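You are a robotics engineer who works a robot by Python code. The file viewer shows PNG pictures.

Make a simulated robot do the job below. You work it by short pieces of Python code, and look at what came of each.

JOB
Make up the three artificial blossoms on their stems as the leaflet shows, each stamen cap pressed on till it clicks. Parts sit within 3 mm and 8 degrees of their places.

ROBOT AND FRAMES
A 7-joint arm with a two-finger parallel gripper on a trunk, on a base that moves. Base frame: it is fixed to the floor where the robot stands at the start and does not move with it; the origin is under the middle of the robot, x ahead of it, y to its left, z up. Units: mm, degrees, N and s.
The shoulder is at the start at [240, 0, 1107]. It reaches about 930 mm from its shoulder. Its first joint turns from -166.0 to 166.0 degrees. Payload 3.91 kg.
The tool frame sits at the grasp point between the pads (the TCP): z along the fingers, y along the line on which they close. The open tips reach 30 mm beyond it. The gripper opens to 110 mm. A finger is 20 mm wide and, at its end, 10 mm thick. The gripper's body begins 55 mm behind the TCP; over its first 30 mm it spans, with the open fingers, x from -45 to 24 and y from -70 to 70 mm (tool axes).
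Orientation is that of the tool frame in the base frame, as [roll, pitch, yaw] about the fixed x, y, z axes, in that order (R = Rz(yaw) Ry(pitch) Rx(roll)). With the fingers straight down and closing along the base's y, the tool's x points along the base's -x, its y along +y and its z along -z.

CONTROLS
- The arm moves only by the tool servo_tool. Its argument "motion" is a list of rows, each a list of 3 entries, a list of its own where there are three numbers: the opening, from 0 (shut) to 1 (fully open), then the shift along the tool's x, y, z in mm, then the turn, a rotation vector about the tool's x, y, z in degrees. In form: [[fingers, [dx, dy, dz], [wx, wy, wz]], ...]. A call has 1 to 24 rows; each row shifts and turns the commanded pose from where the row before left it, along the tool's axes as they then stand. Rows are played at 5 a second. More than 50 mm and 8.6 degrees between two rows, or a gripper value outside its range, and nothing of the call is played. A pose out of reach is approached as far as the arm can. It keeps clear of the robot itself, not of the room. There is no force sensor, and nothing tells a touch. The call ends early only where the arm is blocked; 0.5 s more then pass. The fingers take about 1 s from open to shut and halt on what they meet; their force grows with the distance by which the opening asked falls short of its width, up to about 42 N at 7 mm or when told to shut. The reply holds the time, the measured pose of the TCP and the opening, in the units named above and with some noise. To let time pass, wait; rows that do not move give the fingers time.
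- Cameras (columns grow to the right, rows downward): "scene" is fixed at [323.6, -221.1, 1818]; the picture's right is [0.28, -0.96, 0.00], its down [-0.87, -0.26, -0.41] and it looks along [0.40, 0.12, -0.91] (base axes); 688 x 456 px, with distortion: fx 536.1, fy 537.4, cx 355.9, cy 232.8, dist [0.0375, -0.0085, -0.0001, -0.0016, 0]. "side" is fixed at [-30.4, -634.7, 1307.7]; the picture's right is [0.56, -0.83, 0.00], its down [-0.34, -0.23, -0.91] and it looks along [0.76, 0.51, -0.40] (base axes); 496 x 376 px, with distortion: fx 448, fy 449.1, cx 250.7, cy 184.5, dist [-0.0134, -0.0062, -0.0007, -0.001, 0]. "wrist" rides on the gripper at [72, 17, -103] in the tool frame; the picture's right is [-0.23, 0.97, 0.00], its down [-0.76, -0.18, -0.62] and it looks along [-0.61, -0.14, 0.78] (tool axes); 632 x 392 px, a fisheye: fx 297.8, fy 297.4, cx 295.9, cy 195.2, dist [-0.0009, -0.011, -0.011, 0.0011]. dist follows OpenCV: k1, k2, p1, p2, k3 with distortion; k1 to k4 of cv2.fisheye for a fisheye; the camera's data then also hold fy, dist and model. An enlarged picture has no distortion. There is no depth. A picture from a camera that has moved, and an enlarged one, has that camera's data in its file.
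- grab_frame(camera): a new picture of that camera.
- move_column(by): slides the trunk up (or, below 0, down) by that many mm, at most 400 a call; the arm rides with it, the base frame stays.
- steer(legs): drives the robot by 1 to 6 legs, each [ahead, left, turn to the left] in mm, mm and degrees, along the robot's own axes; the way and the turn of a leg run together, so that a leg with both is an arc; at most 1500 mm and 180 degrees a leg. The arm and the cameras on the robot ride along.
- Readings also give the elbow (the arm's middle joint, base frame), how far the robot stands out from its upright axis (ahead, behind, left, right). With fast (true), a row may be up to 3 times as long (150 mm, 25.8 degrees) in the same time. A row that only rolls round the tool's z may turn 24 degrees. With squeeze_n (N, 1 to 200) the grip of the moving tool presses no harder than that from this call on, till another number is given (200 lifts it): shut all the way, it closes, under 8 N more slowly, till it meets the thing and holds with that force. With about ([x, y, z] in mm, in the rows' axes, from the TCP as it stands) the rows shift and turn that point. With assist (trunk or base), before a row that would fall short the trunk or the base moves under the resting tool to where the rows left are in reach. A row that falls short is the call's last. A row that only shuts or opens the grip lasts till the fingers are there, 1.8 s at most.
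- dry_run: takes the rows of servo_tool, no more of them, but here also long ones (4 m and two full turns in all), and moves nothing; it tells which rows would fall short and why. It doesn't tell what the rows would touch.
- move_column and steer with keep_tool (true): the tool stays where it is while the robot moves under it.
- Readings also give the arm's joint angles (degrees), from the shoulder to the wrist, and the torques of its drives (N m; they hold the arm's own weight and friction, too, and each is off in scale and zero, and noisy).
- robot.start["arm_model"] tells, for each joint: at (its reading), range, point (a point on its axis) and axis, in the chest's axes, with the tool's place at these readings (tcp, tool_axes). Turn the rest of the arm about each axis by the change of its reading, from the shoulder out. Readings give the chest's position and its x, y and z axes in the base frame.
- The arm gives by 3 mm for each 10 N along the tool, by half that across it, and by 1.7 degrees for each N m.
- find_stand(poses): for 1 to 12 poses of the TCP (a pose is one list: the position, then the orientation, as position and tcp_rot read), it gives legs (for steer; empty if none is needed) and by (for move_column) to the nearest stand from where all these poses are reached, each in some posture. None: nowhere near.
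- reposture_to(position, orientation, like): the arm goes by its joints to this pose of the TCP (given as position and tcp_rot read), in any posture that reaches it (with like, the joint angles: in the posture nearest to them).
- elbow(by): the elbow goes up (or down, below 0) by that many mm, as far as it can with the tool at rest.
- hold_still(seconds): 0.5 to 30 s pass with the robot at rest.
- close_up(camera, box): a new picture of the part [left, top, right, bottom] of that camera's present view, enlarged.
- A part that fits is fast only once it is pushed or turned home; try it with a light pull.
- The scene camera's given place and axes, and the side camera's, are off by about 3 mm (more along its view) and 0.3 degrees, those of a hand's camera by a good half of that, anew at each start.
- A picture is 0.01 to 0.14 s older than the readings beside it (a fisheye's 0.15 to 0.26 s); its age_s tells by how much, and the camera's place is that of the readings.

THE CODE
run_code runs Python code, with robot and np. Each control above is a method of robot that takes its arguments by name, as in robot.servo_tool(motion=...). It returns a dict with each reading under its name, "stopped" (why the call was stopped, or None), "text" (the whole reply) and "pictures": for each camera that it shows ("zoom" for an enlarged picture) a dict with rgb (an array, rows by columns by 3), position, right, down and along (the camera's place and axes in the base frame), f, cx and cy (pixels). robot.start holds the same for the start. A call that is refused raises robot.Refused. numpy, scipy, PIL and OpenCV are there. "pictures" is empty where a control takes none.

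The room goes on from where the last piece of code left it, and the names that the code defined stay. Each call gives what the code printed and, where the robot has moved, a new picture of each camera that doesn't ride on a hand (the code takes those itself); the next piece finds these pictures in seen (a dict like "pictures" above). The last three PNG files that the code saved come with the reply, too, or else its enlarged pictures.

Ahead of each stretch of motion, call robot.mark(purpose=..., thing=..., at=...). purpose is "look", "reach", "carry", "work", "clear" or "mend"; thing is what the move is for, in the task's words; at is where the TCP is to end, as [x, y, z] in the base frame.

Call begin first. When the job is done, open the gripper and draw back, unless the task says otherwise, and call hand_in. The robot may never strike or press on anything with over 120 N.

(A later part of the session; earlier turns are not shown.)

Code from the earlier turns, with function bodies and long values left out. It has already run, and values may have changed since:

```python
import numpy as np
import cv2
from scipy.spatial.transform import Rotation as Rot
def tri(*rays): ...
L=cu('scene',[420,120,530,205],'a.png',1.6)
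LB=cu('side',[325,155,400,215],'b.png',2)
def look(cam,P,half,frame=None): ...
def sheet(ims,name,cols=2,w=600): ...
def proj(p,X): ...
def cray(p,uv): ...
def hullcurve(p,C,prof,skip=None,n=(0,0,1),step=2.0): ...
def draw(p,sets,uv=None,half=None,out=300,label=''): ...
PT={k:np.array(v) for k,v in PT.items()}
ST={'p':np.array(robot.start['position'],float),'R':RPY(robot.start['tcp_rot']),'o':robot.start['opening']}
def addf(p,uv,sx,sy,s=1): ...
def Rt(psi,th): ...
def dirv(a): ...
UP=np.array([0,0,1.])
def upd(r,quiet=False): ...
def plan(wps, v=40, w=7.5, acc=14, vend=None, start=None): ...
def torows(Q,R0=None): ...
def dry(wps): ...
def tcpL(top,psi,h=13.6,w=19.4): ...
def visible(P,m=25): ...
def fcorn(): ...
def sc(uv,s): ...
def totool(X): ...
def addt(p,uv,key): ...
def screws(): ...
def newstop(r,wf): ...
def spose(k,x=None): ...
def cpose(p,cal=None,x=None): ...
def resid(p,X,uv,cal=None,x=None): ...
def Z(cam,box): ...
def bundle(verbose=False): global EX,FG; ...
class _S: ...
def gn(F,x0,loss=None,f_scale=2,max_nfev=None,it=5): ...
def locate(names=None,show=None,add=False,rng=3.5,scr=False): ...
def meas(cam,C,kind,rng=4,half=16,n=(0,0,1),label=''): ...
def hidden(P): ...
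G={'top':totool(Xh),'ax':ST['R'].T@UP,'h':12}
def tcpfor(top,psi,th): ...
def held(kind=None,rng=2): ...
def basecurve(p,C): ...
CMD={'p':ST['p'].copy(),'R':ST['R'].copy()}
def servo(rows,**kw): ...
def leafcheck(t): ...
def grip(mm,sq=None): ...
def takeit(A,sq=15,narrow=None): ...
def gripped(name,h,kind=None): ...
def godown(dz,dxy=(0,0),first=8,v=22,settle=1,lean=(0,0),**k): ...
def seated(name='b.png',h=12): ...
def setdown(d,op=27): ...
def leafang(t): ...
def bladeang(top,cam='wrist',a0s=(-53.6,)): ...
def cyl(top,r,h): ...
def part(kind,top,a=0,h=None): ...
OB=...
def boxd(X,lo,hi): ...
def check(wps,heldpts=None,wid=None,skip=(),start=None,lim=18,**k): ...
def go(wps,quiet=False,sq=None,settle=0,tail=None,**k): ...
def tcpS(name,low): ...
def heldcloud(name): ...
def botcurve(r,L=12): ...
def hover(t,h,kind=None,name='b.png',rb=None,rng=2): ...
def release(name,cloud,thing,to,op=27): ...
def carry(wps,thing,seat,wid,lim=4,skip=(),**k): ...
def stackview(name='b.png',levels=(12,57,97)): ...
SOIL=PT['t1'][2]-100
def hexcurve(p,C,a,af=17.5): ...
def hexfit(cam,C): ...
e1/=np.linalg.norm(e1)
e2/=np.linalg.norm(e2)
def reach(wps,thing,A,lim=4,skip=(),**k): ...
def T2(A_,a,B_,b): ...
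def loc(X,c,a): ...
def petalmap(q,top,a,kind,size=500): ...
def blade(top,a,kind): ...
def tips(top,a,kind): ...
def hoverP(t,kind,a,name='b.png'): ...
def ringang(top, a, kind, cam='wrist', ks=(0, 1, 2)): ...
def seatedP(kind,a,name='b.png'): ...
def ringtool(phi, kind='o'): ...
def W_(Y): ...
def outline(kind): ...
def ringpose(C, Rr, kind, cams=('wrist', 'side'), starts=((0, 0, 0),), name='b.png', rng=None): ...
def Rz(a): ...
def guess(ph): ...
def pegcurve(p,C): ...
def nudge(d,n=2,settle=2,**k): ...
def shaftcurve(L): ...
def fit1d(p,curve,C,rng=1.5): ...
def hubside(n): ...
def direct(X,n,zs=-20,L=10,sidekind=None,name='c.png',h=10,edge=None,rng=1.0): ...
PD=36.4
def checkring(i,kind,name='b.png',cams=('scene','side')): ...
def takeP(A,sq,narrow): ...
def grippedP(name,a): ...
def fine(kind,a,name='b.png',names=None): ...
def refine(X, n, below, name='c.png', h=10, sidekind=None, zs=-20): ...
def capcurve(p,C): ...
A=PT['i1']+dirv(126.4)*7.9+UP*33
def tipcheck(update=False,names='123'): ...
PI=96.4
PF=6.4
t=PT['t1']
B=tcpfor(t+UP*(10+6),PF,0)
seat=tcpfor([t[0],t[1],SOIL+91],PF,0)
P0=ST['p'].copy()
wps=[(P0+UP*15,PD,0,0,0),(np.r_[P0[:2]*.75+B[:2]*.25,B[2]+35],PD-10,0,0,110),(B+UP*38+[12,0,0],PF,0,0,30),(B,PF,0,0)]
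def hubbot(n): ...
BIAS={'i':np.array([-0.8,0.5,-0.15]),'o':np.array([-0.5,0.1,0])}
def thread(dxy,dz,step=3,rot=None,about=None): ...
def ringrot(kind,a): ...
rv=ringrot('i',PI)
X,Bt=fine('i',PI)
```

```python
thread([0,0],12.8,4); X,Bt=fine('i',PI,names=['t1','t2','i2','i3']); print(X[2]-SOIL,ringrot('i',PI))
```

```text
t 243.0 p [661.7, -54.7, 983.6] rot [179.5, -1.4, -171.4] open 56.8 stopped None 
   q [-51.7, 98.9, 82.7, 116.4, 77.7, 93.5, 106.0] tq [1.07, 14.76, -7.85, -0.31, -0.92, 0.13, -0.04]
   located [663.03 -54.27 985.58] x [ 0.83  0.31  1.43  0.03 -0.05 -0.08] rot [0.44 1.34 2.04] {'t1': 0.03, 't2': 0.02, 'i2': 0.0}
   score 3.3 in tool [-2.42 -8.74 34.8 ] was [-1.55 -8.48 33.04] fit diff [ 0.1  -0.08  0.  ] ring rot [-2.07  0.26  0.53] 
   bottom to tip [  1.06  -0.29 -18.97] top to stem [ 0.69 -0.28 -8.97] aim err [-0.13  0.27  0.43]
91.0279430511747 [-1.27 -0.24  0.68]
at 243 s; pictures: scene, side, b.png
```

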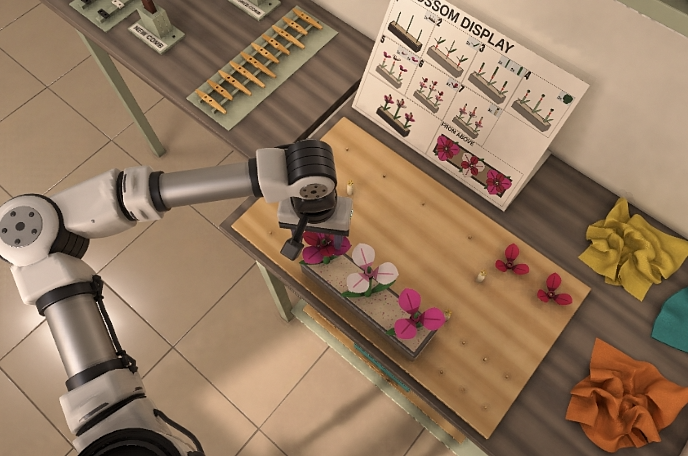

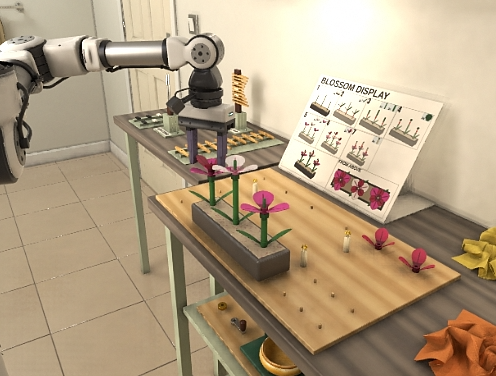

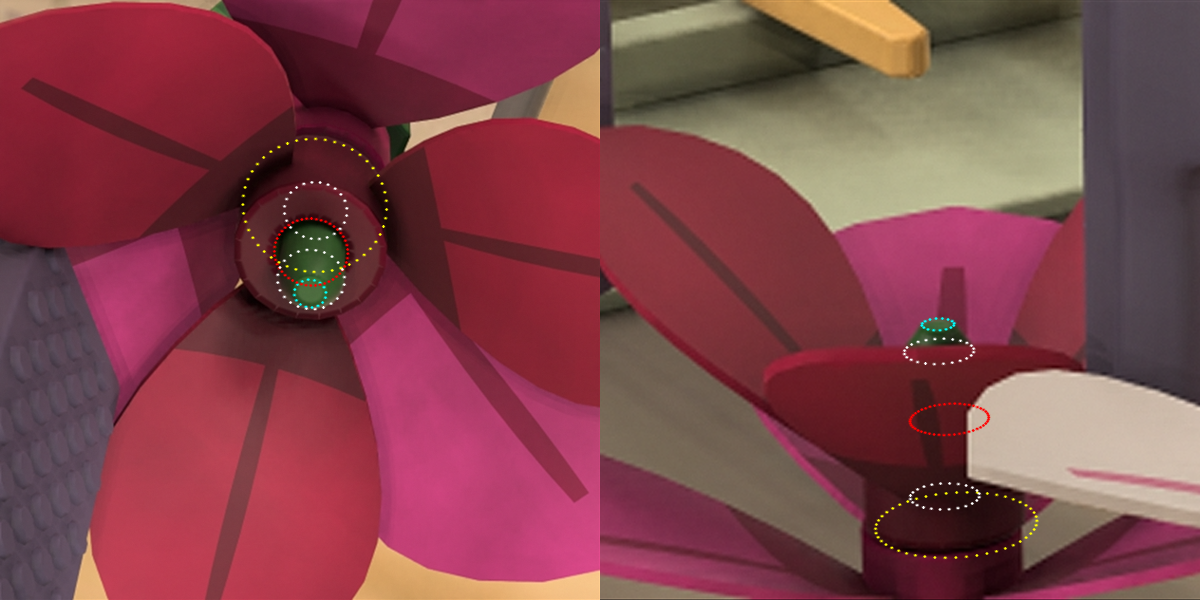

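```python
P0=ST['p'].copy(); A=PT['i2']+dirv(126.4)*8.0+UP*33; W1=P0+UP*50
release('i1',part('i',np.r_[t[:2],SOIL+91],PI),'red inner petals',W1,68)
reach([(W1,PF,0,68,15),(W1+[60,-50,8],12,0,68,40),(A+UP*115+[-8,25,0],PD-2,0,68,55),(A+UP*22,PD,0,68)],'red inner petals',A,lim=2.5)
check([(A,PD,0,68)])
checkring('1','i',name='b.png'); checkring('1','o',name=None)
```

```text
t 243.7 p [661.2, -55.1, 982.5] rot [179.4, -1.4, -171.4] open 67.6 stopped None 
   q [-51.8, 98.8, 82.8, 116.7, 77.8, 93.4, 105.8] tq [0.41, 14.77, -8.56, -2.02, -0.21, 0.14, 0.02]
   near: {('i2', 'fin'): (6.9, 1.0), ('k2', 'fin'): (8.2, 0.92), ('o1', 'fin'): (5.9, 0.0), ('o3', 'fin'): (16.6, 0.07), ('i1', 'fin'): (3.5, 0.0)}
t 247.6 p [769.7, -400.9, 873.7] rot [179.7, -0.2, -143.8] open 67.6 stopped None 
   q [8.9, 91.7, 98.0, 57.0, 83.9, 84.5, 78.3] tq [0.27, 23.13, -7.08, -0.97, -0.06, -0.04, -0.07]
   rows 19 aim [ 770.36 -401.67  874.88] read err [-0.66  0.77 -1.18]
   located [ 770.01 -402.15  874.21] x [ 0.57 -0.98  0.13 -0.03 -0.02 -0.  ] rot [ 0.03  0.29 -0.17] {'i2': 0.01}
   aim err [-0.35 -0.49 -0.67] true-cmd [2.08 0.62 1.35]
   near: {('i2', 'fin'): (4.1, 1.0), ('k2', 'fin'): (5.0, 0.75)}
   i1 off [ 2.32  2.11 -1.35] rot [ 0.28 -0.12  0.19] score 2.2
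   o1 off [-1.18 -2.09  1.31] rot [-0.51  1.8  -4.42] score 2.3
at 248 s; pictures: scene, side, a.png, b.png
```

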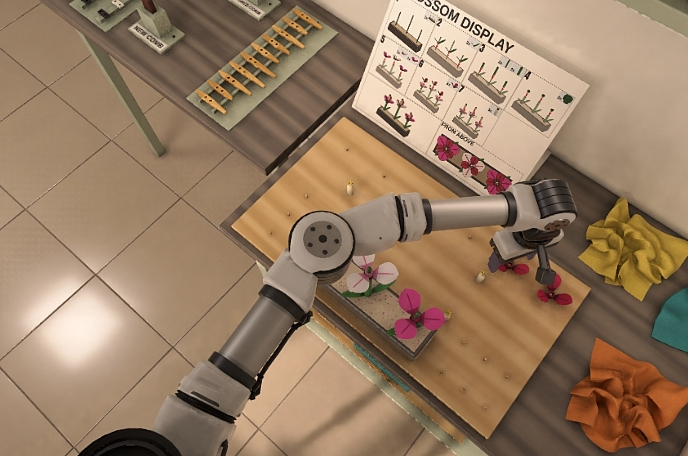

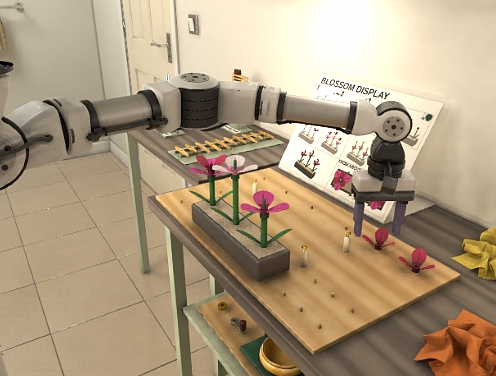

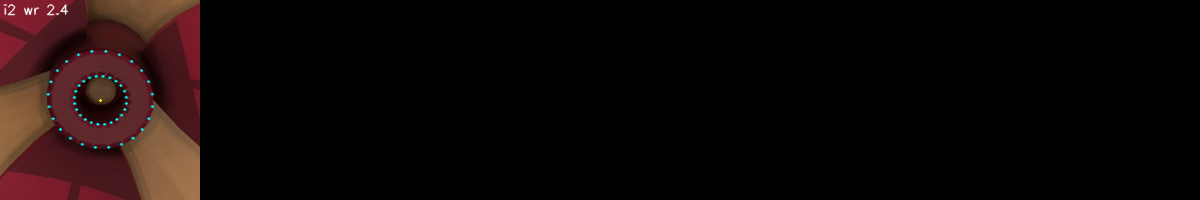

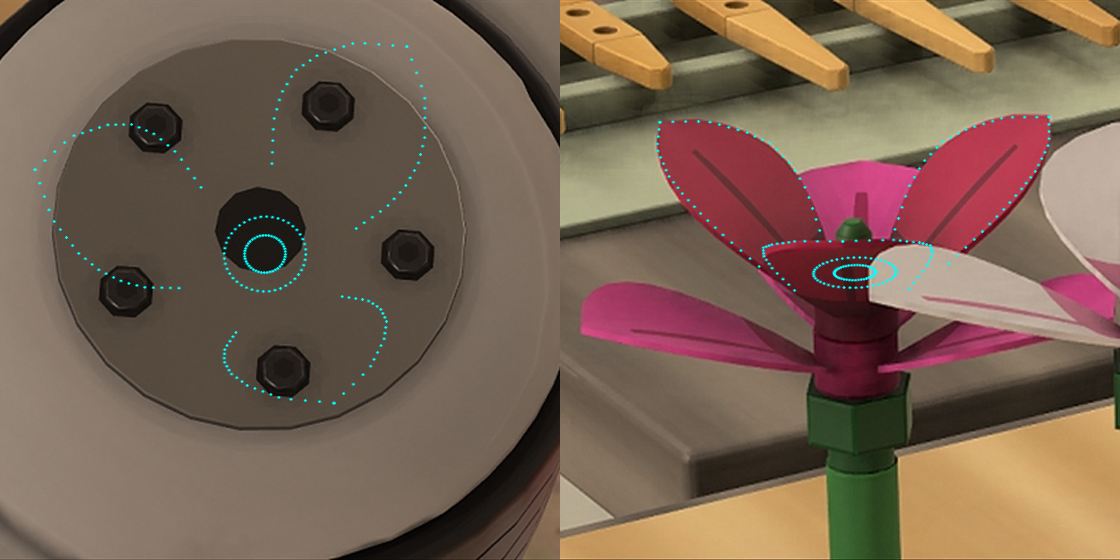

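```python
print(ST['r']['elbow'])
takeP(A,12,64); grippedP('i2',126.4)
assert 55<ST['o']<61.5 and (ST['R']@G['ax'])[2]>np.cos(np.radians(3.5))
HP=heldcloud('i2'); OB.pop('i2')
t=PT['t3']; B=tcpfor(t+UP*(10+6),PF,0); seat=tcpfor([t[0],t[1],SOIL+91],PF,0); P0=ST['p'].copy()
wps=[(P0+UP*45,PD,0,0,0),(np.r_[P0[:2]*.75+B[:2]*.25,B[2]+25],PD-12,0,0,70),(B+UP*25,PF,0,0,22),(B,PF,0,0)]
check([(seat,PF,0,68)],start=(B,PF,0,68))
carry(wps,'red inner petals',seat,57,sq=25)
X,Bt=fine('i',PI,name='a.png')
X,Bt=refine(X,ST['R']@G['ax'],'o',sidekind=hubbot(ST['R']@G['ax']),zs=None); print(ringrot('i',PI))
```

```text
[589.2, -92.0, 1110.6]
t 250.0 p [771.0, -400.8, 852.7] rot [179.8, 0.0, -143.5] open 57.0 stopped None 
   q [9.1, 90.1, 99.0, 56.7, 85.0, 82.7, 78.1] tq [0.39, 23.78, -6.99, -1.1, -0.07, -0.03, -0.06]
   located [ 770.62 -401.31  852.69] x [-0.05 -0.59  0.23 -0.03  0.01  0.01] rot [0.12 0.05 0.06] {'i3': 0.01}
   grasp err [ 0.26  0.36 -0.19]
   moved [ 0.19  0.09 -0.18] rot [0.01 0.45 0.17] in tool [ 0.25 -8.24 32.97] score 4.6
   near: {('o2', 'fin'): (4.2, 1.0)}
   near: {('k2', 'fin'): (10.4, 0.08), ('t3', 'held'): (7.2, 1.0)}
t 253.2 p [581.0, -238.6, 1005.8] rot [-180.0, 0.1, -173.4] open 56.7 stopped None 
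   q [-26.1, 103.5, 81.3, 118.4, 74.1, 91.1, 79.9] tq [0.25, 15.12, -8.32, -2.86, -0.12, 0.03, -0.03]
   rows 16 aim [ 582.06 -240.57 1008.6 ] read err [-1.06  1.97 -2.8 ]
   located [ 581.04 -239.16 1006.28] x [ 0.05 -0.28  0.3  -0.11 -0.04 -0.02] rot [-0.13 -0.16  0.18] {'i3': 0.0}
   score 3.9 in tool [ 0.64 -8.04 31.91] was [ 0.25 -8.24 32.97] fit diff [0.21 0.07 0.  ] ring rot [ 1.08  1.   -0.11] 
   bottom to tip [-1.48  1.3   4.76] top to stem [-1.31  1.49 14.75] aim err [-1.01  1.42 -2.33]
   refine [ 0.42 -0.1   0.15  0.  ] res [-0.1  0.5 -0.1  0.   0.5 -0.1  0.2  0. ] -> bottom to tip [-1.05  1.2   4.91]
[1.88 0.5  0.04]
at 253 s; pictures: scene, side, b.png, a.png, c.png
```

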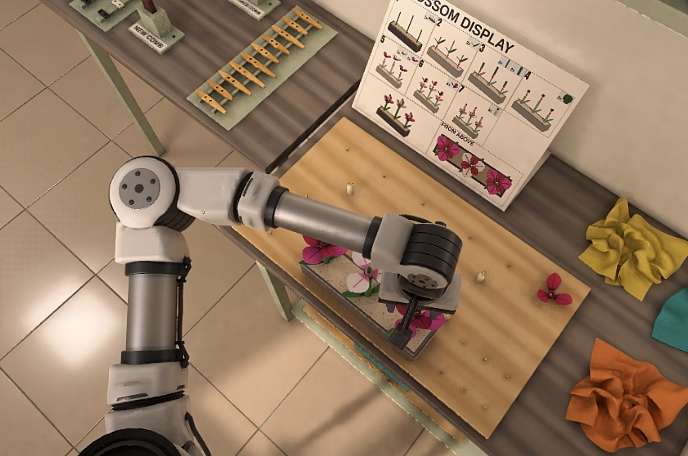

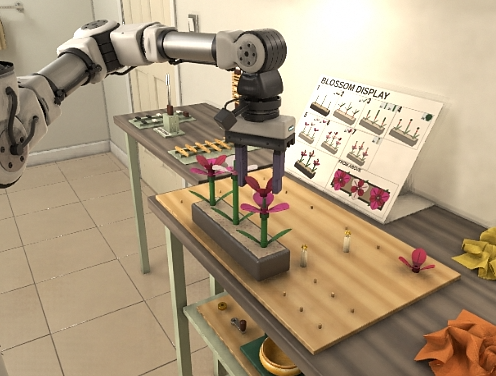

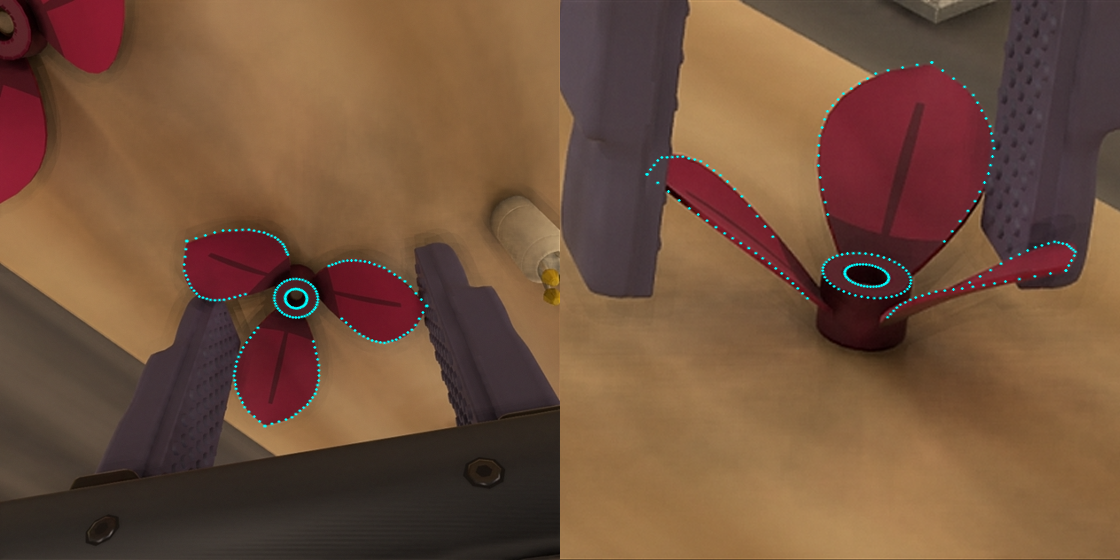

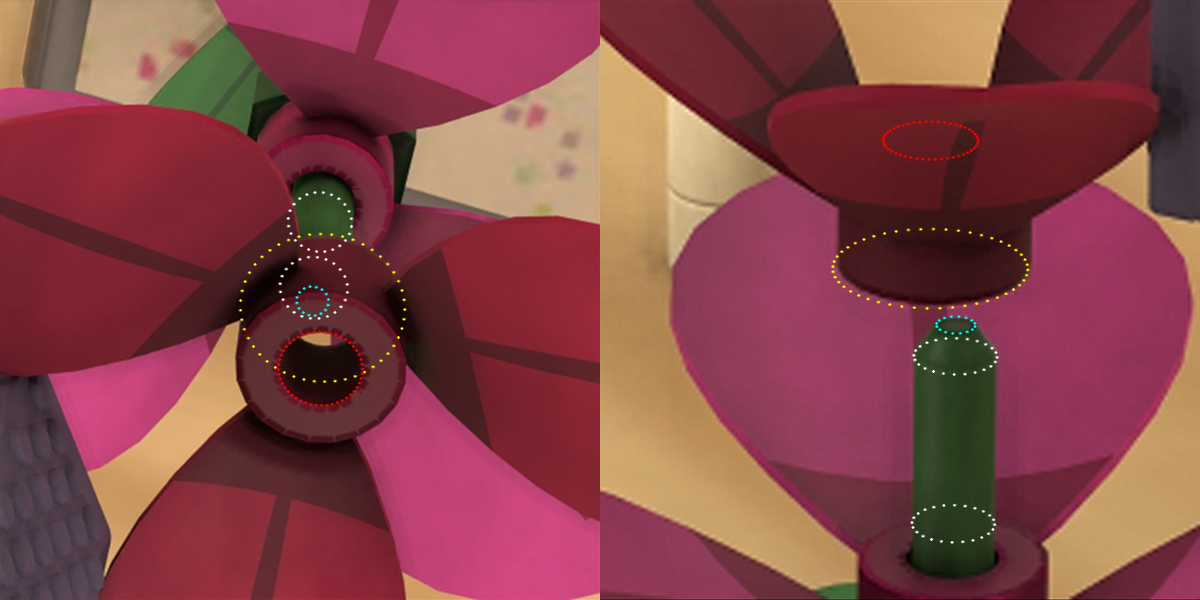

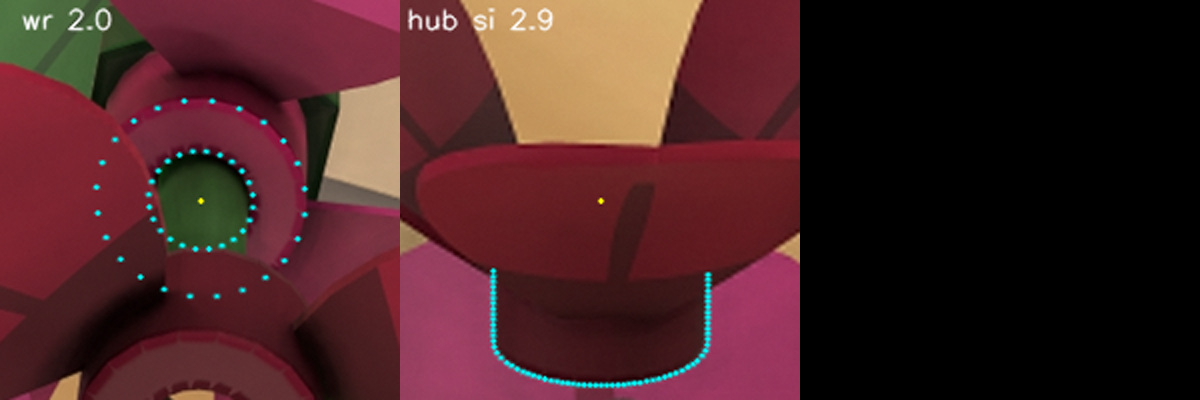

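```python
thread((t-Bt)[:2],11.5,2.5); X,Bt=fine('i',PI); rv=ringrot('i',PI); print(rv)
if np.hypot(*rv[:2])<3 and Bt[2]-t[2]<-4.5:
    thread([0,0],X[2]-(SOIL+91+1.0),4); X,Bt=fine('i',PI,names=['t3','t2','i3'],name='c.png'); print(X[2]-SOIL,ringrot('i',PI))
```

```text
t 254.6 p [583.8, -242.0, 995.4] rot [179.9, 0.0, -173.4] open 56.7 stopped None 
   q [-25.7, 102.9, 82.6, 118.3, 75.2, 90.4, 79.9] tq [1.06, 14.63, -8.3, -3.05, 0.18, -0.34, 0.0]
   located [ 583.27 -242.15  996.56] x [ 0.24 -0.28  0.5  -0.17 -0.1   0.01] rot [-0.05 -0.13  0.26] {'i3': 0.01}
   score 3.7 in tool [ 0.91 -7.91 31.26] was [ 0.64 -8.04 31.91] fit diff [ 0.5  -0.09  0.  ] ring rot [0.82 0.37 0.53] 
   bottom to tip [ 0.49 -1.42 -4.32] top to stem [ 0.62 -1.34  5.68] aim err [ 0.75 -1.69  1.63]
[ 1.62 -0.13  0.68]
at 255 s; pictures: scene, side, b.png
```

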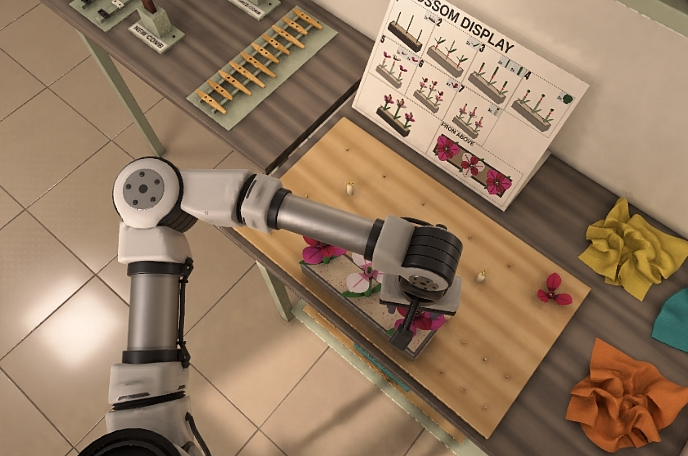

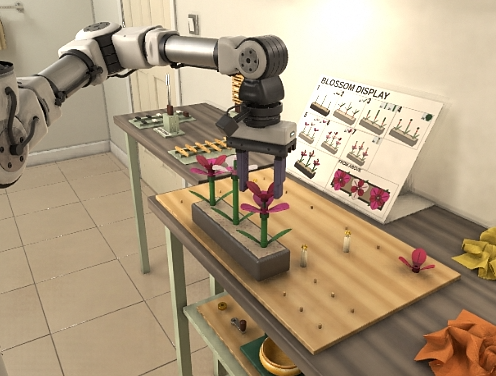

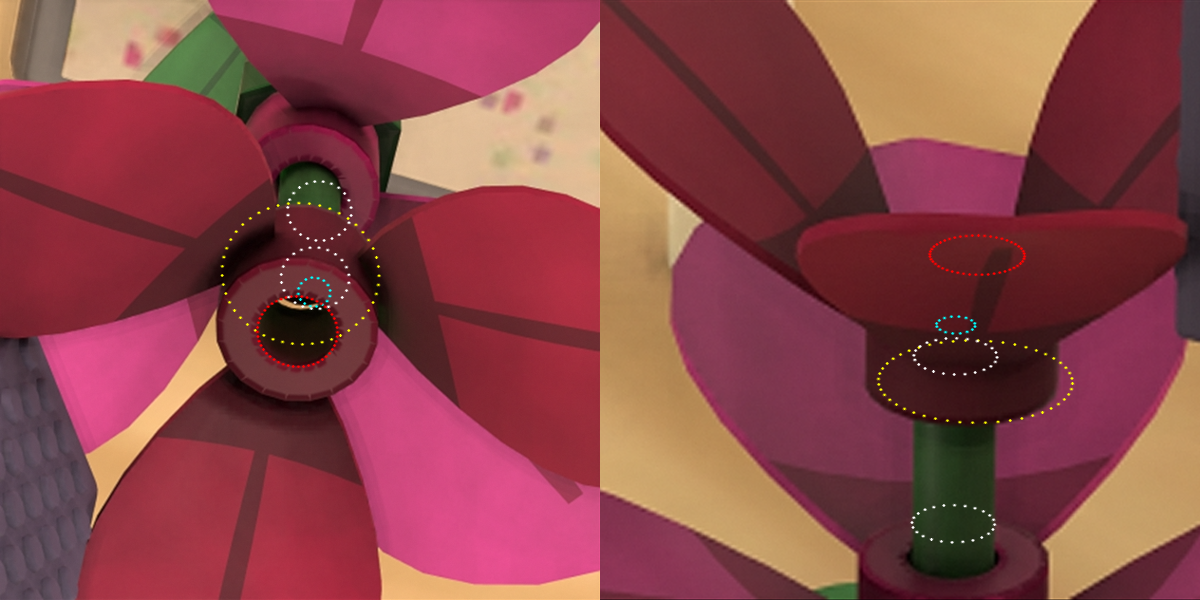

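```python
X,Bt=refine(X,ST['R']@G['ax'],'o',sidekind=hubbot(ST['R']@G['ax']),zs=None)
d=np.clip((t-Bt)[:2],-0.5,0.5); print(d)
assert Bt[2]-t[2]<-3.5
thread(d,X[2]-(SOIL+91+0.6),3.5); X,Bt=fine('i',PI,names=['t3','t2','i3']); print(X[2]-SOIL,ringrot('i',PI))
```

```text
refine [ 0.28  1.33 -0.57  0.16] res [-0.5  2.1 -0.6  0.3  0.4  1.7 -0.7  0.2] -> bottom to tip [ 0.84 -0.11 -5.03]
[-0.5   0.11]
t 255.8 p [581.8, -238.9, 982.4] rot [-180.0, 0.1, -173.3] open 56.7 stopped None 
   q [-25.7, 102.0, 84.1, 119.0, 76.7, 89.3, 79.5] tq [0.21, 15.17, -8.32, -1.88, -0.04, -0.07, -0.07]
   located [ 582.56 -241.01  983.86] x [ 0.91 -1.37  1.14 -0.11 -0.03 -0.05] rot [-0.11 -0.15  0.19] {'t3': 0.01, 'i3': 0.0}
   score 3.6 in tool [ 0.18 -8.17 32.71] was [ 0.84 -7.93 31.4 ] fit diff [ 0.43 -0.01  0.  ] ring rot [0.82 0.8  0.19] 
   bottom to tip [  0.54  -0.58 -18.45] top to stem [ 0.67 -0.42 -8.45] aim err [-0.49 -0.3   1.25]
91.55498292066386 [1.62 0.3  0.34]
at 256 s; pictures: scene, side, c.png, b.png
```

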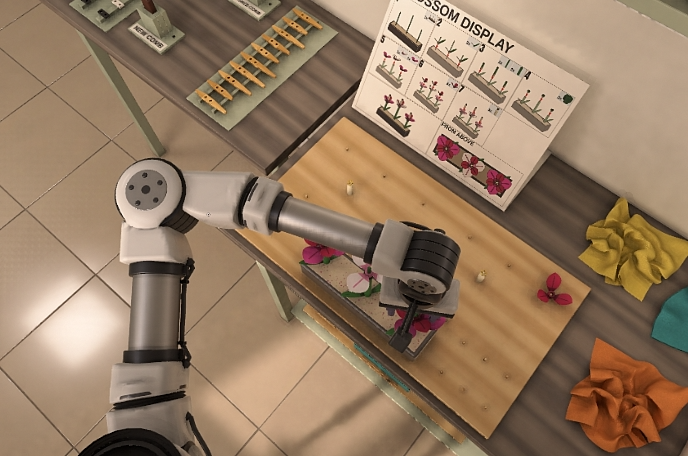

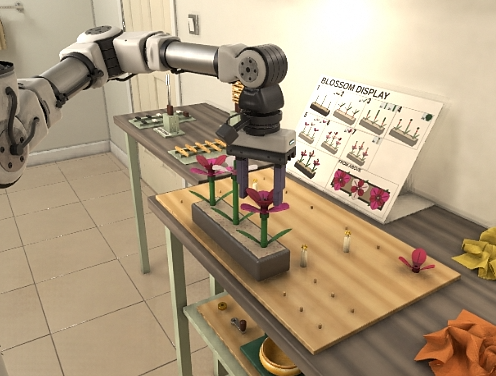

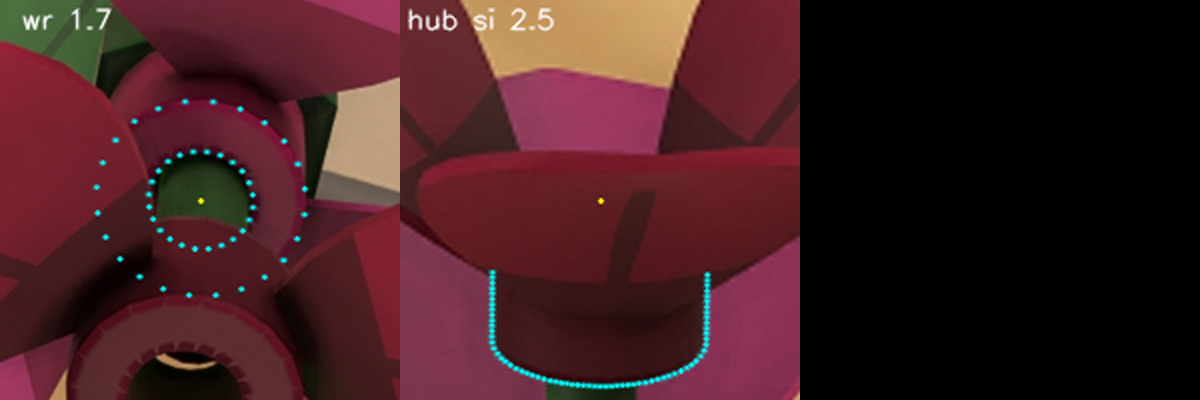

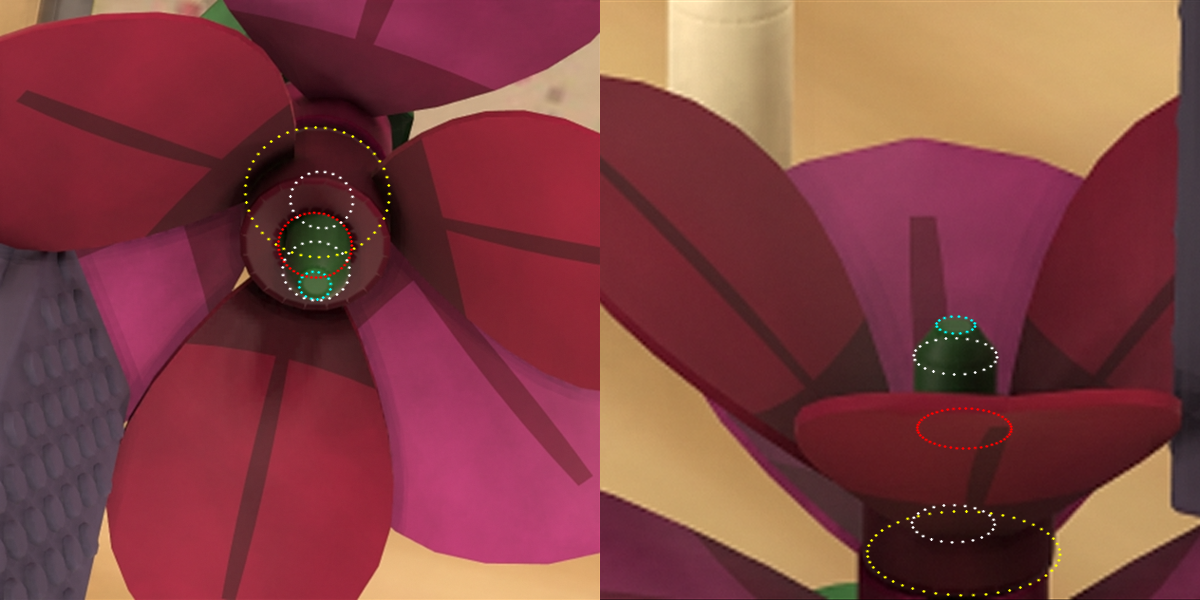

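```python
P0=ST['p'].copy(); A=PT['i3']+dirv(126.4)*8.1+UP*33; W1=P0+UP*38
release('i2',part('i',np.r_[t[:2],SOIL+91],PI),'red inner petals',W1,68)
reach([(W1,PF,0,68,15),(W1+[40,-65,0],13,0,70,35),(A+UP*100+[-12,20,0],PD-2,0,72,55),(A+UP*22,PD,0,72)],'red inner petals',A,lim=2.5)
print(ST['r']['elbow'])
checkring('3','i',name='b.png'); checkring('3','o',name=None)
```

```text
t 256.6 p [581.8, -238.9, 982.5] rot [-180.0, 0.1, -173.3] open 67.8 stopped None 
   q [-25.8, 102.0, 84.0, 119.0, 76.7, 89.3, 79.5] tq [0.27, 14.75, -8.21, -2.19, -0.12, 0.02, -0.01]
   near: {('i3', 'fin'): (8.4, 1.0), ('o2', 'fin'): (4.3, 0.0), ('i2', 'fin'): (4.0, 0.0)}
t 260.1 p [732.6, -489.2, 873.5] rot [179.8, -0.1, -143.7] open 71.7 stopped None 
   q [23.5, 90.9, 98.5, 43.1, 83.0, 85.0, 77.6] tq [-0.09, 24.67, -5.85, -1.22, -0.02, -0.05, -0.08]
   rows 17 aim [ 731.88 -488.59  874.88] read err [ 0.72 -0.61 -1.38]
   located [ 732.62 -490.2   873.46] x [ 0.48 -0.97  0.09 -0.03 -0.02 -0.  ] rot [ 0.09  0.18 -0.19] {'i3': 0.01}
   aim err [ 0.73 -1.61 -1.42] true-cmd [ 3.02  0.02 -0.12]
[554.5, -173.9, 1106.7]
   i3 off [-0.11 -0.28  0.06] rot [-0.12  0.19  0.52] score 3.8
   o3 off [-0.03  0.08  0.21] rot [-1.03  0.52 -0.47] score 3.4
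at 260 s; pictures: scene, side, a.png, b.png
```

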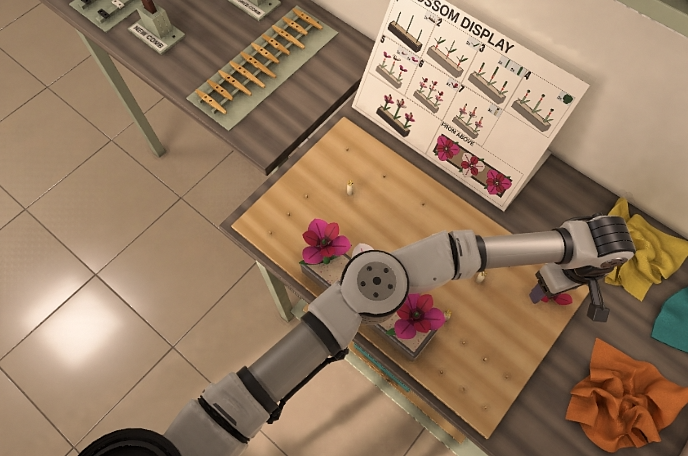

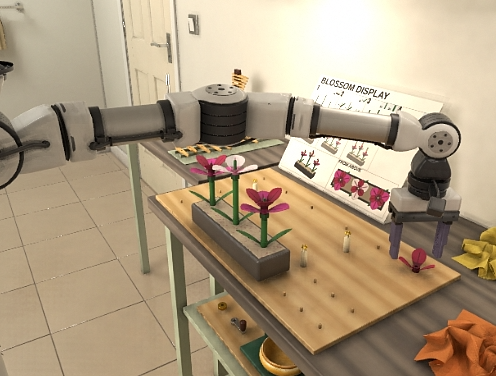

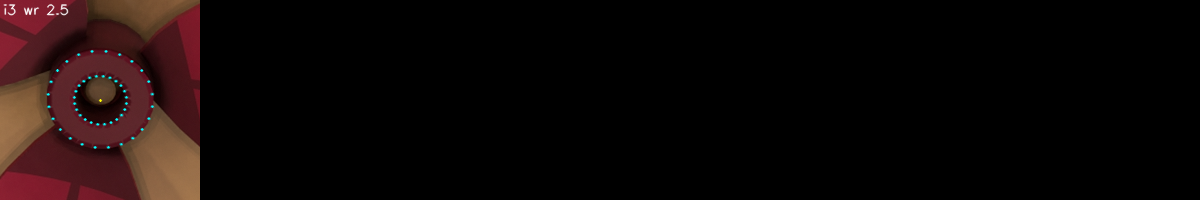

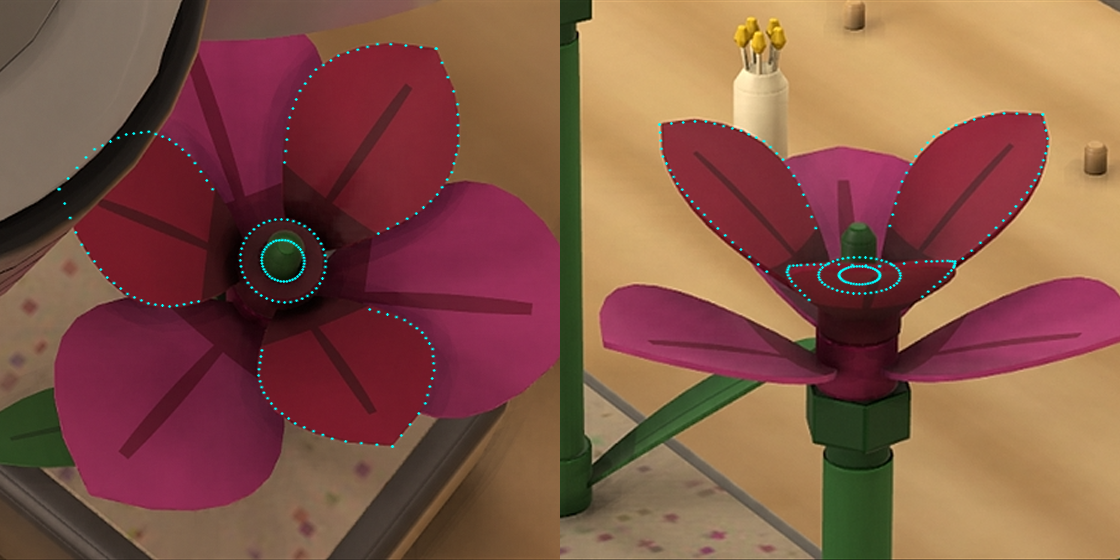

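```python
checkring('1','i',name=None); checkring('1','o',name=None)
takeP(A+(ST['p']-ST['aim'])*[.2,.2,0],12,66); grippedP('i3',126.4)
assert 55<ST['o']<61.5 and (ST['R']@G['ax'])[2]>np.cos(np.radians(3.5))
HP=heldcloud('i3'); OB.pop('i3')
t=PT['t2']; B=tcpfor(t+UP*(10+6),PF,0); seat=tcpfor([t[0],t[1],SOIL+131],PF,0); P0=ST['p'].copy()
wps=[(P0+UP*15,PD,0,0,0),(np.r_[P0[:2]*.75+B[:2]*.25,B[2]+22],PD-10,0,0,110),(B+UP*22,PF,0,0,20),(B,PF,0,0)]
carry(wps,'red inner petals',seat,57,sq=25)
X,Bt=fine('i',PI,name='a.png')
X,Bt=refine(X,ST['R']@G['ax'],'o',sidekind=hubbot(ST['R']@G['ax']),zs=None); print(ringrot('i',PI))
```

```text
i1 off [-0.37 -0.2  -0.43] rot [-0.87  0.04 -0.21] score 3.9
   o1 off [-0.18  0.48 -0.09] rot [-0.53 -0.02  0.16] score 3.6
t 262.6 p [731.5, -487.7, 853.2] rot [179.8, -0.1, -143.6] open 57.3 stopped None 
   q [23.1, 89.4, 99.1, 43.9, 83.7, 83.4, 77.1] tq [0.12, 24.62, -6.06, -1.45, -0.09, 0.05, -0.01]
   located [ 730.82 -487.78  852.48] x [0. 0. 0. 0. 0. 0.] rot [ 0.06  0.14 -0.09] {}
   grasp err [-1.21  1.13 -0.4 ]
   moved [-1.16  0.74  0.41] rot [-0.86  1.2  -1.49] in tool [ 0.06 -8.18 32.18] score 4.5
   near: {('t2', 'held'): (6.2, 1.0)}
t 266.5 p [622.0, -148.1, 1049.0] rot [-179.9, 0.0, -173.2] open 56.7 stopped None 
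   q [-40.0, 103.1, 74.5, 117.3, 71.2, 97.2, 93.0] tq [0.58, 14.92, -8.22, -3.01, -0.16, 0.09, -0.02]
   rows 19 aim [ 623.03 -147.29 1047.84] read err [-1.03 -0.81  1.16]
   located [ 622.24 -147.9  1048.91] x [ 0.15 -0.41 -0.61 -0.01 -0.02 -0.1 ] rot [-0.13 -0.12  0.22] {'t1': 0.01, 't3': 0.01}
   score 3.9 in tool [-0.52 -8.28 32.86] was [ 0.06 -8.18 32.18] fit diff [0.22 0.05 0.  ] ring rot [-0.23  1.44 -1.1 ] 
   bottom to tip [-0.03 -0.96  6.42] top to stem [-0.1  -0.71 16.42] aim err [-0.79 -0.6   1.07]
   refine [ 0.21  0.01 -0.01 -0.  ] res [-0.2  0.5 -0.1  0.1  0.3  0.  -0.  -0. ] -> bottom to tip [ 0.17 -0.95  6.41]
[ 0.57  0.94 -0.95]
at 267 s; pictures: scene, side, b.png, a.png, c.png
```

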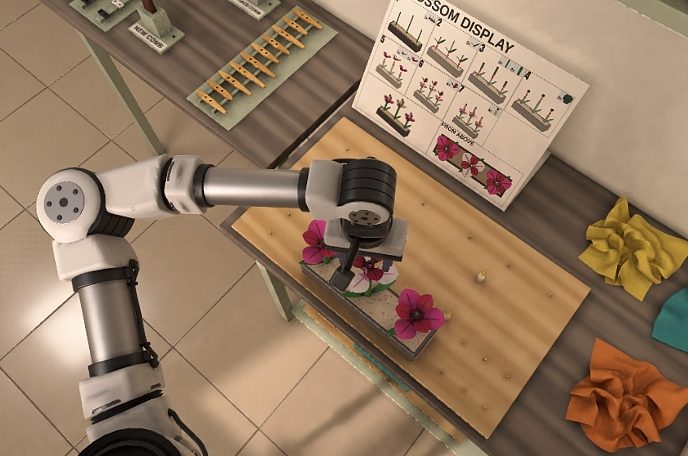

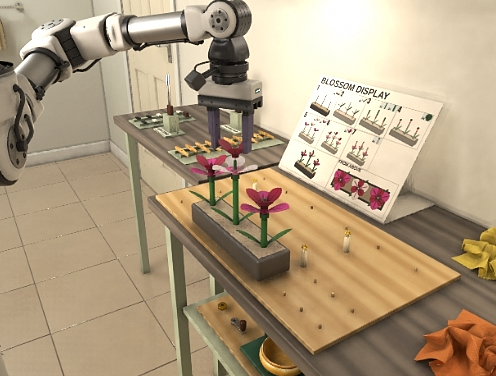

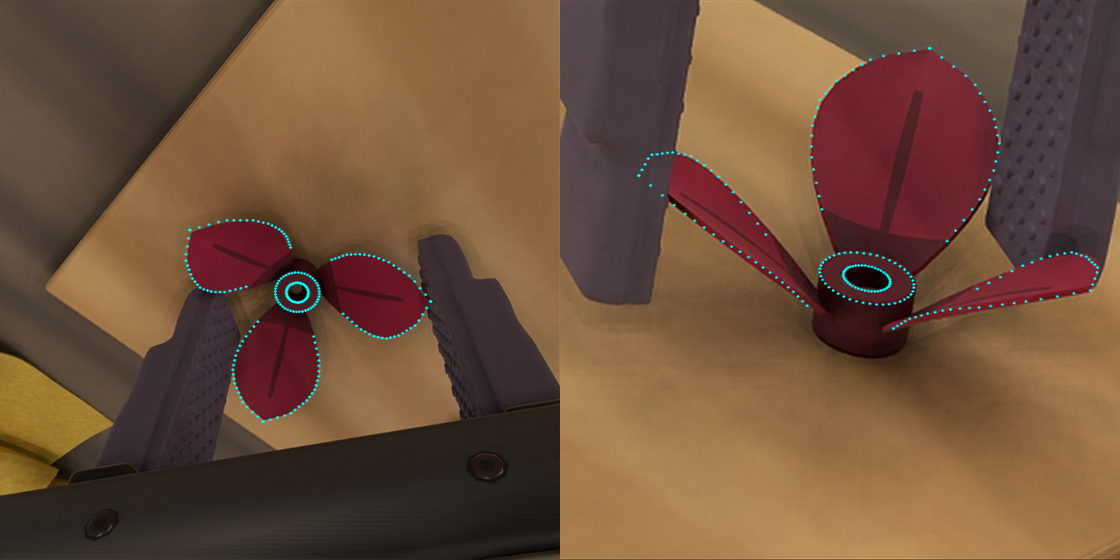

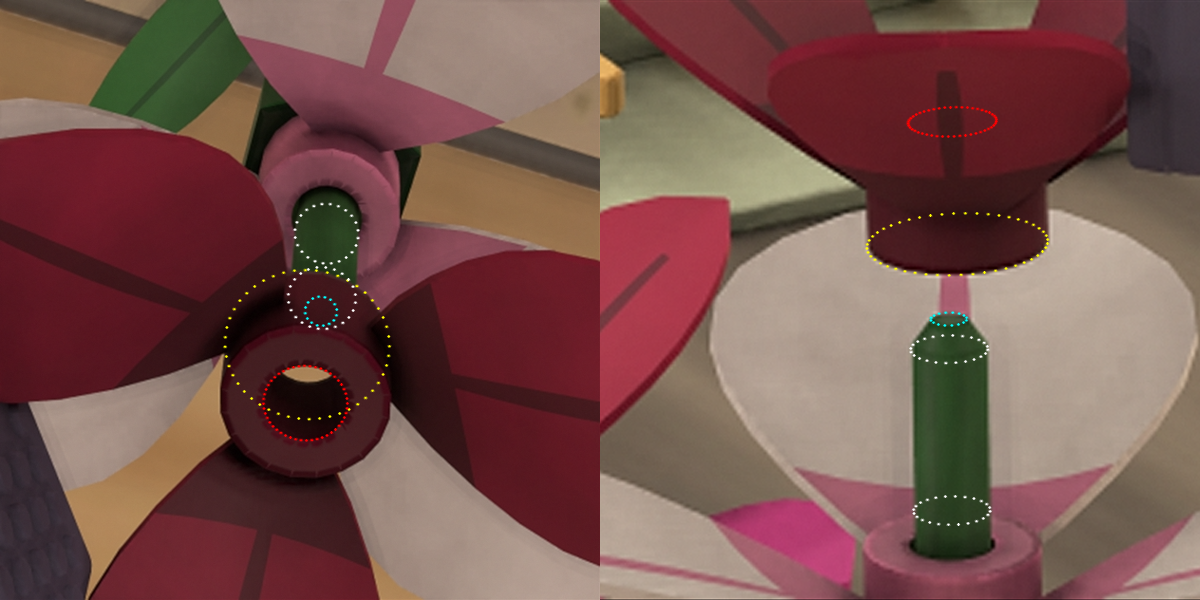

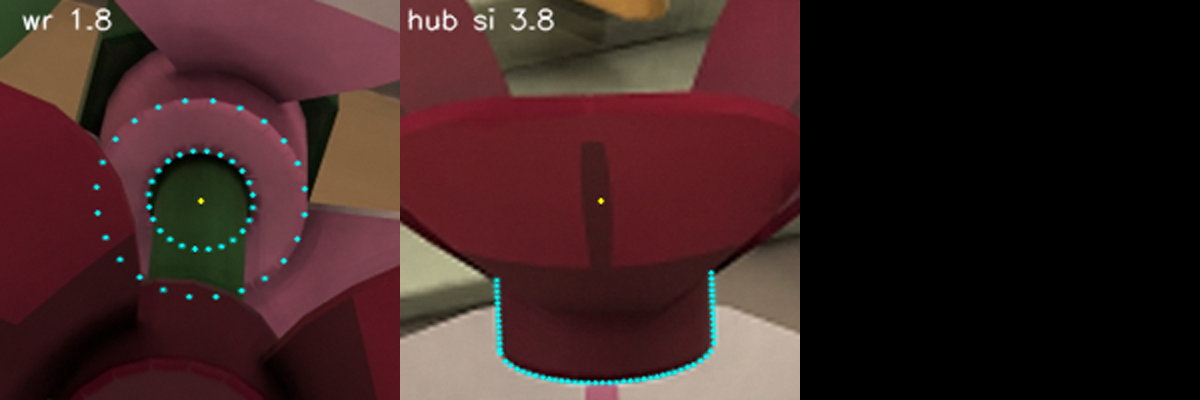

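```python
thread([-0.15,0.85],13,2.5); X,Bt=fine('i',PI); rv=ringrot('i',PI); print(rv)
if np.hypot(*rv[:2])<3 and Bt[2]-t[2]<-4:
    thread([0,0],X[2]-(SOIL+131+0.6),4); X,Bt=fine('i',PI,names=['t1','t2','t3'],name='c.png'); print(X[2]-SOIL,ringrot('i',PI))
```

```text
t 268.0 p [621.9, -145.6, 1034.9] rot [-179.6, 0.0, -173.3] open 56.7 stopped None 
   q [-40.4, 101.9, 75.8, 118.1, 72.6, 96.2, 93.2] tq [-1.31, 14.35, -7.42, -2.84, 0.49, 0.51, 0.0]
   located [ 622.7  -146.37 1036.9 ] x [ 0.41  0.25  1.48  0.07 -0.05 -0.11] rot [-0.33 -0.1   0.1 ] {'t1': 0.02, 't3': 0.01}
   score 3.9 in tool [-0.75 -8.35 33.28] was [-0.52 -8.28 32.85] fit diff [0.25 0.07 0.  ] ring rot [-0.28  1.58 -1.2 ] 
   bottom to tip [ 0.66  0.38 -5.99] top to stem [0.58 0.65 4.01] aim err [0.4  0.67 0.99]
[ 0.52  1.08 -1.05]
t 269.1 p [622.4, -146.3, 1024.3] rot [-179.6, -0.1, -173.3] open 56.7 stopped None 
   q [-40.5, 101.1, 77.1, 118.8, 73.9, 95.3, 93.0] tq [-1.04, 15.31, -6.98, -2.57, 0.49, 0.71, -0.1]
   located [ 622.56 -146.64 1025.58] x [ 0.13 -0.34  1.15 -0.02 -0.07 -0.11] rot [-0.44 -0.06  0.14] {'t1': 0.03, 't2': 0.02, 't3': 0.02}
   score 3.5 in tool [-1.14 -8.43 33.89] was [-0.75 -8.35 33.28] fit diff [0.34 0.11 0.  ] ring rot [-0.65  2.09 -1.05] 
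   bottom to tip [  0.97  -0.07 -17.9 ] top to stem [ 0.82  0.28 -7.91] aim err [-0.14 -0.28  1.13]
132.13344327033815 [ 0.15  1.59 -0.9 ]
at 269 s; pictures: scene, side, b.png, c.png
```

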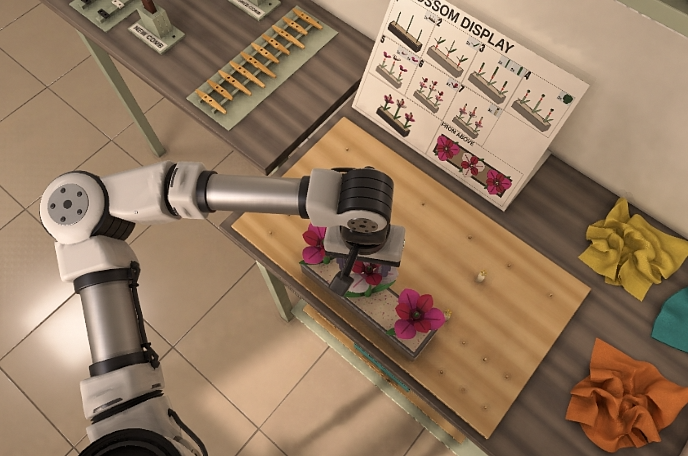

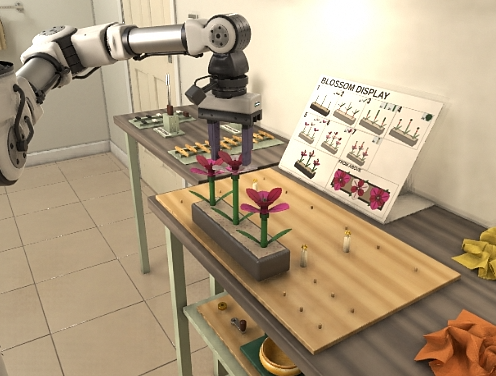

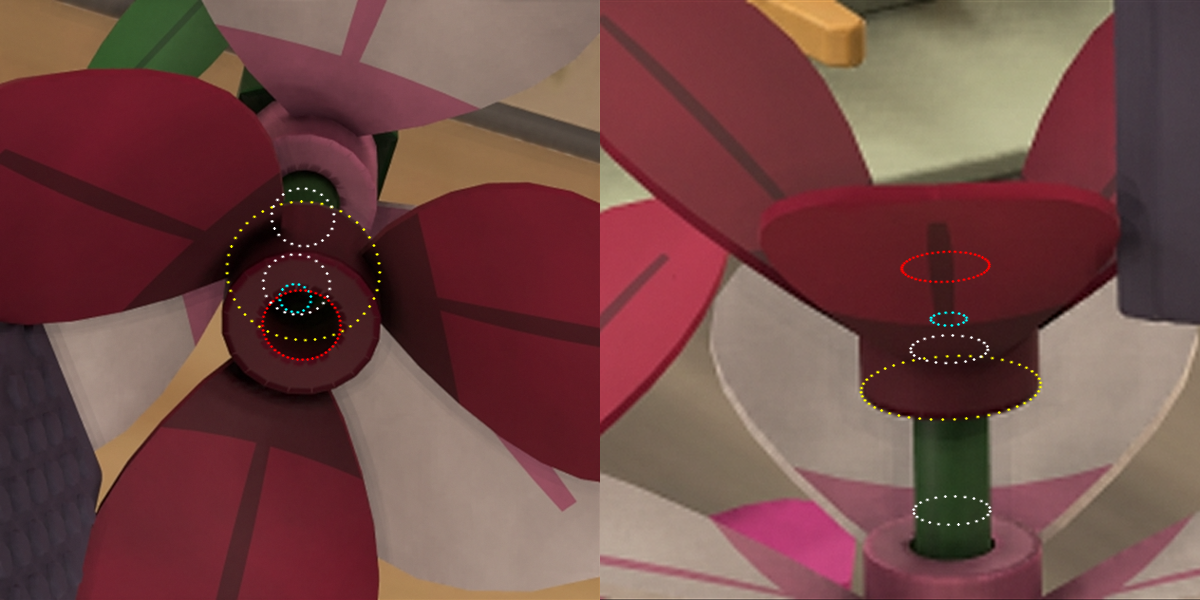

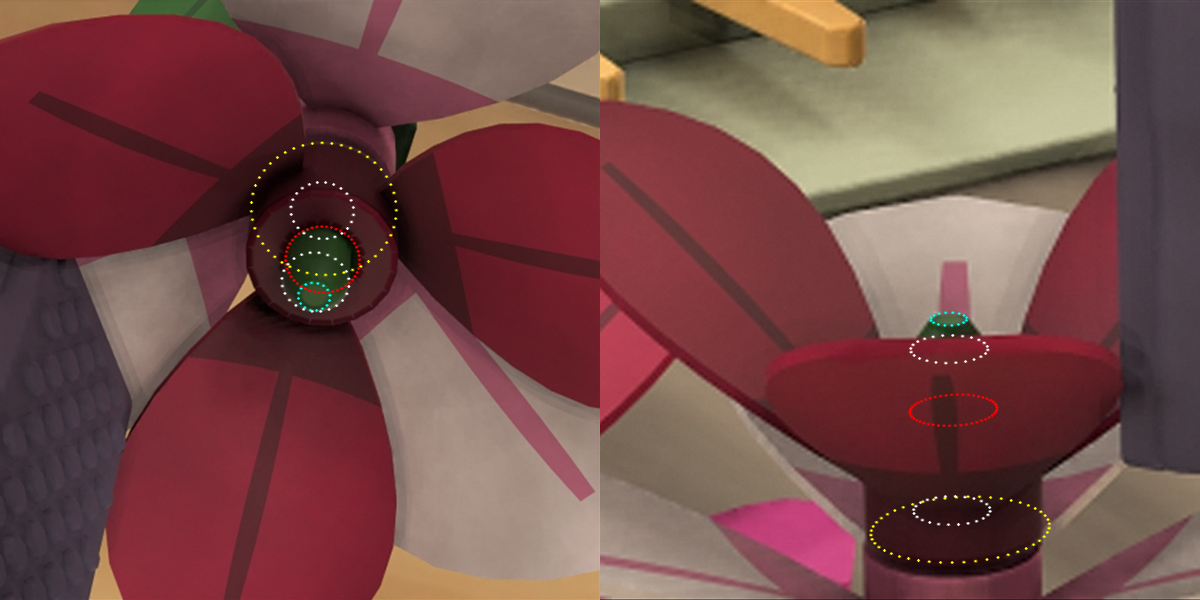

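```python
ims=[]
for a,b in [((306,243),(219,307)),((518,386),(443,414)),((736,532),(688,535))]:
    C=tri(cray(L,sc(a,1.6)),cray(LB,sc(b,2)))[0]; q=look('scene',C,14)
    us,vs=np.meshgrid(np.linspace(-8,8,400),np.linspace(8,-8,400)); XX=C+us[...,None]*e1+vs[...,None]*e2
    uvm=proj(q,XX.reshape(-1,3)).reshape(400,400,2).astype(np.float32); ims.append(cv2.remap(q['rgb'],uvm[...,0],uvm[...,1],cv2.INTER_CUBIC))
sheet(ims,'a.png',3,400)
q=look('side',ST['p']+UP*100,110); mk=np.array([ST['p']+UP*z+dirv(126.4)*s_ for z in range(60,220,20) for s_ in (-60,-40,-20,0,20,40,60)])
sheet([draw(q,[proj(q,mk)],out=750)],'b.png',1,750)
```

```text
at 269 s; pictures: a.png, b.png
```

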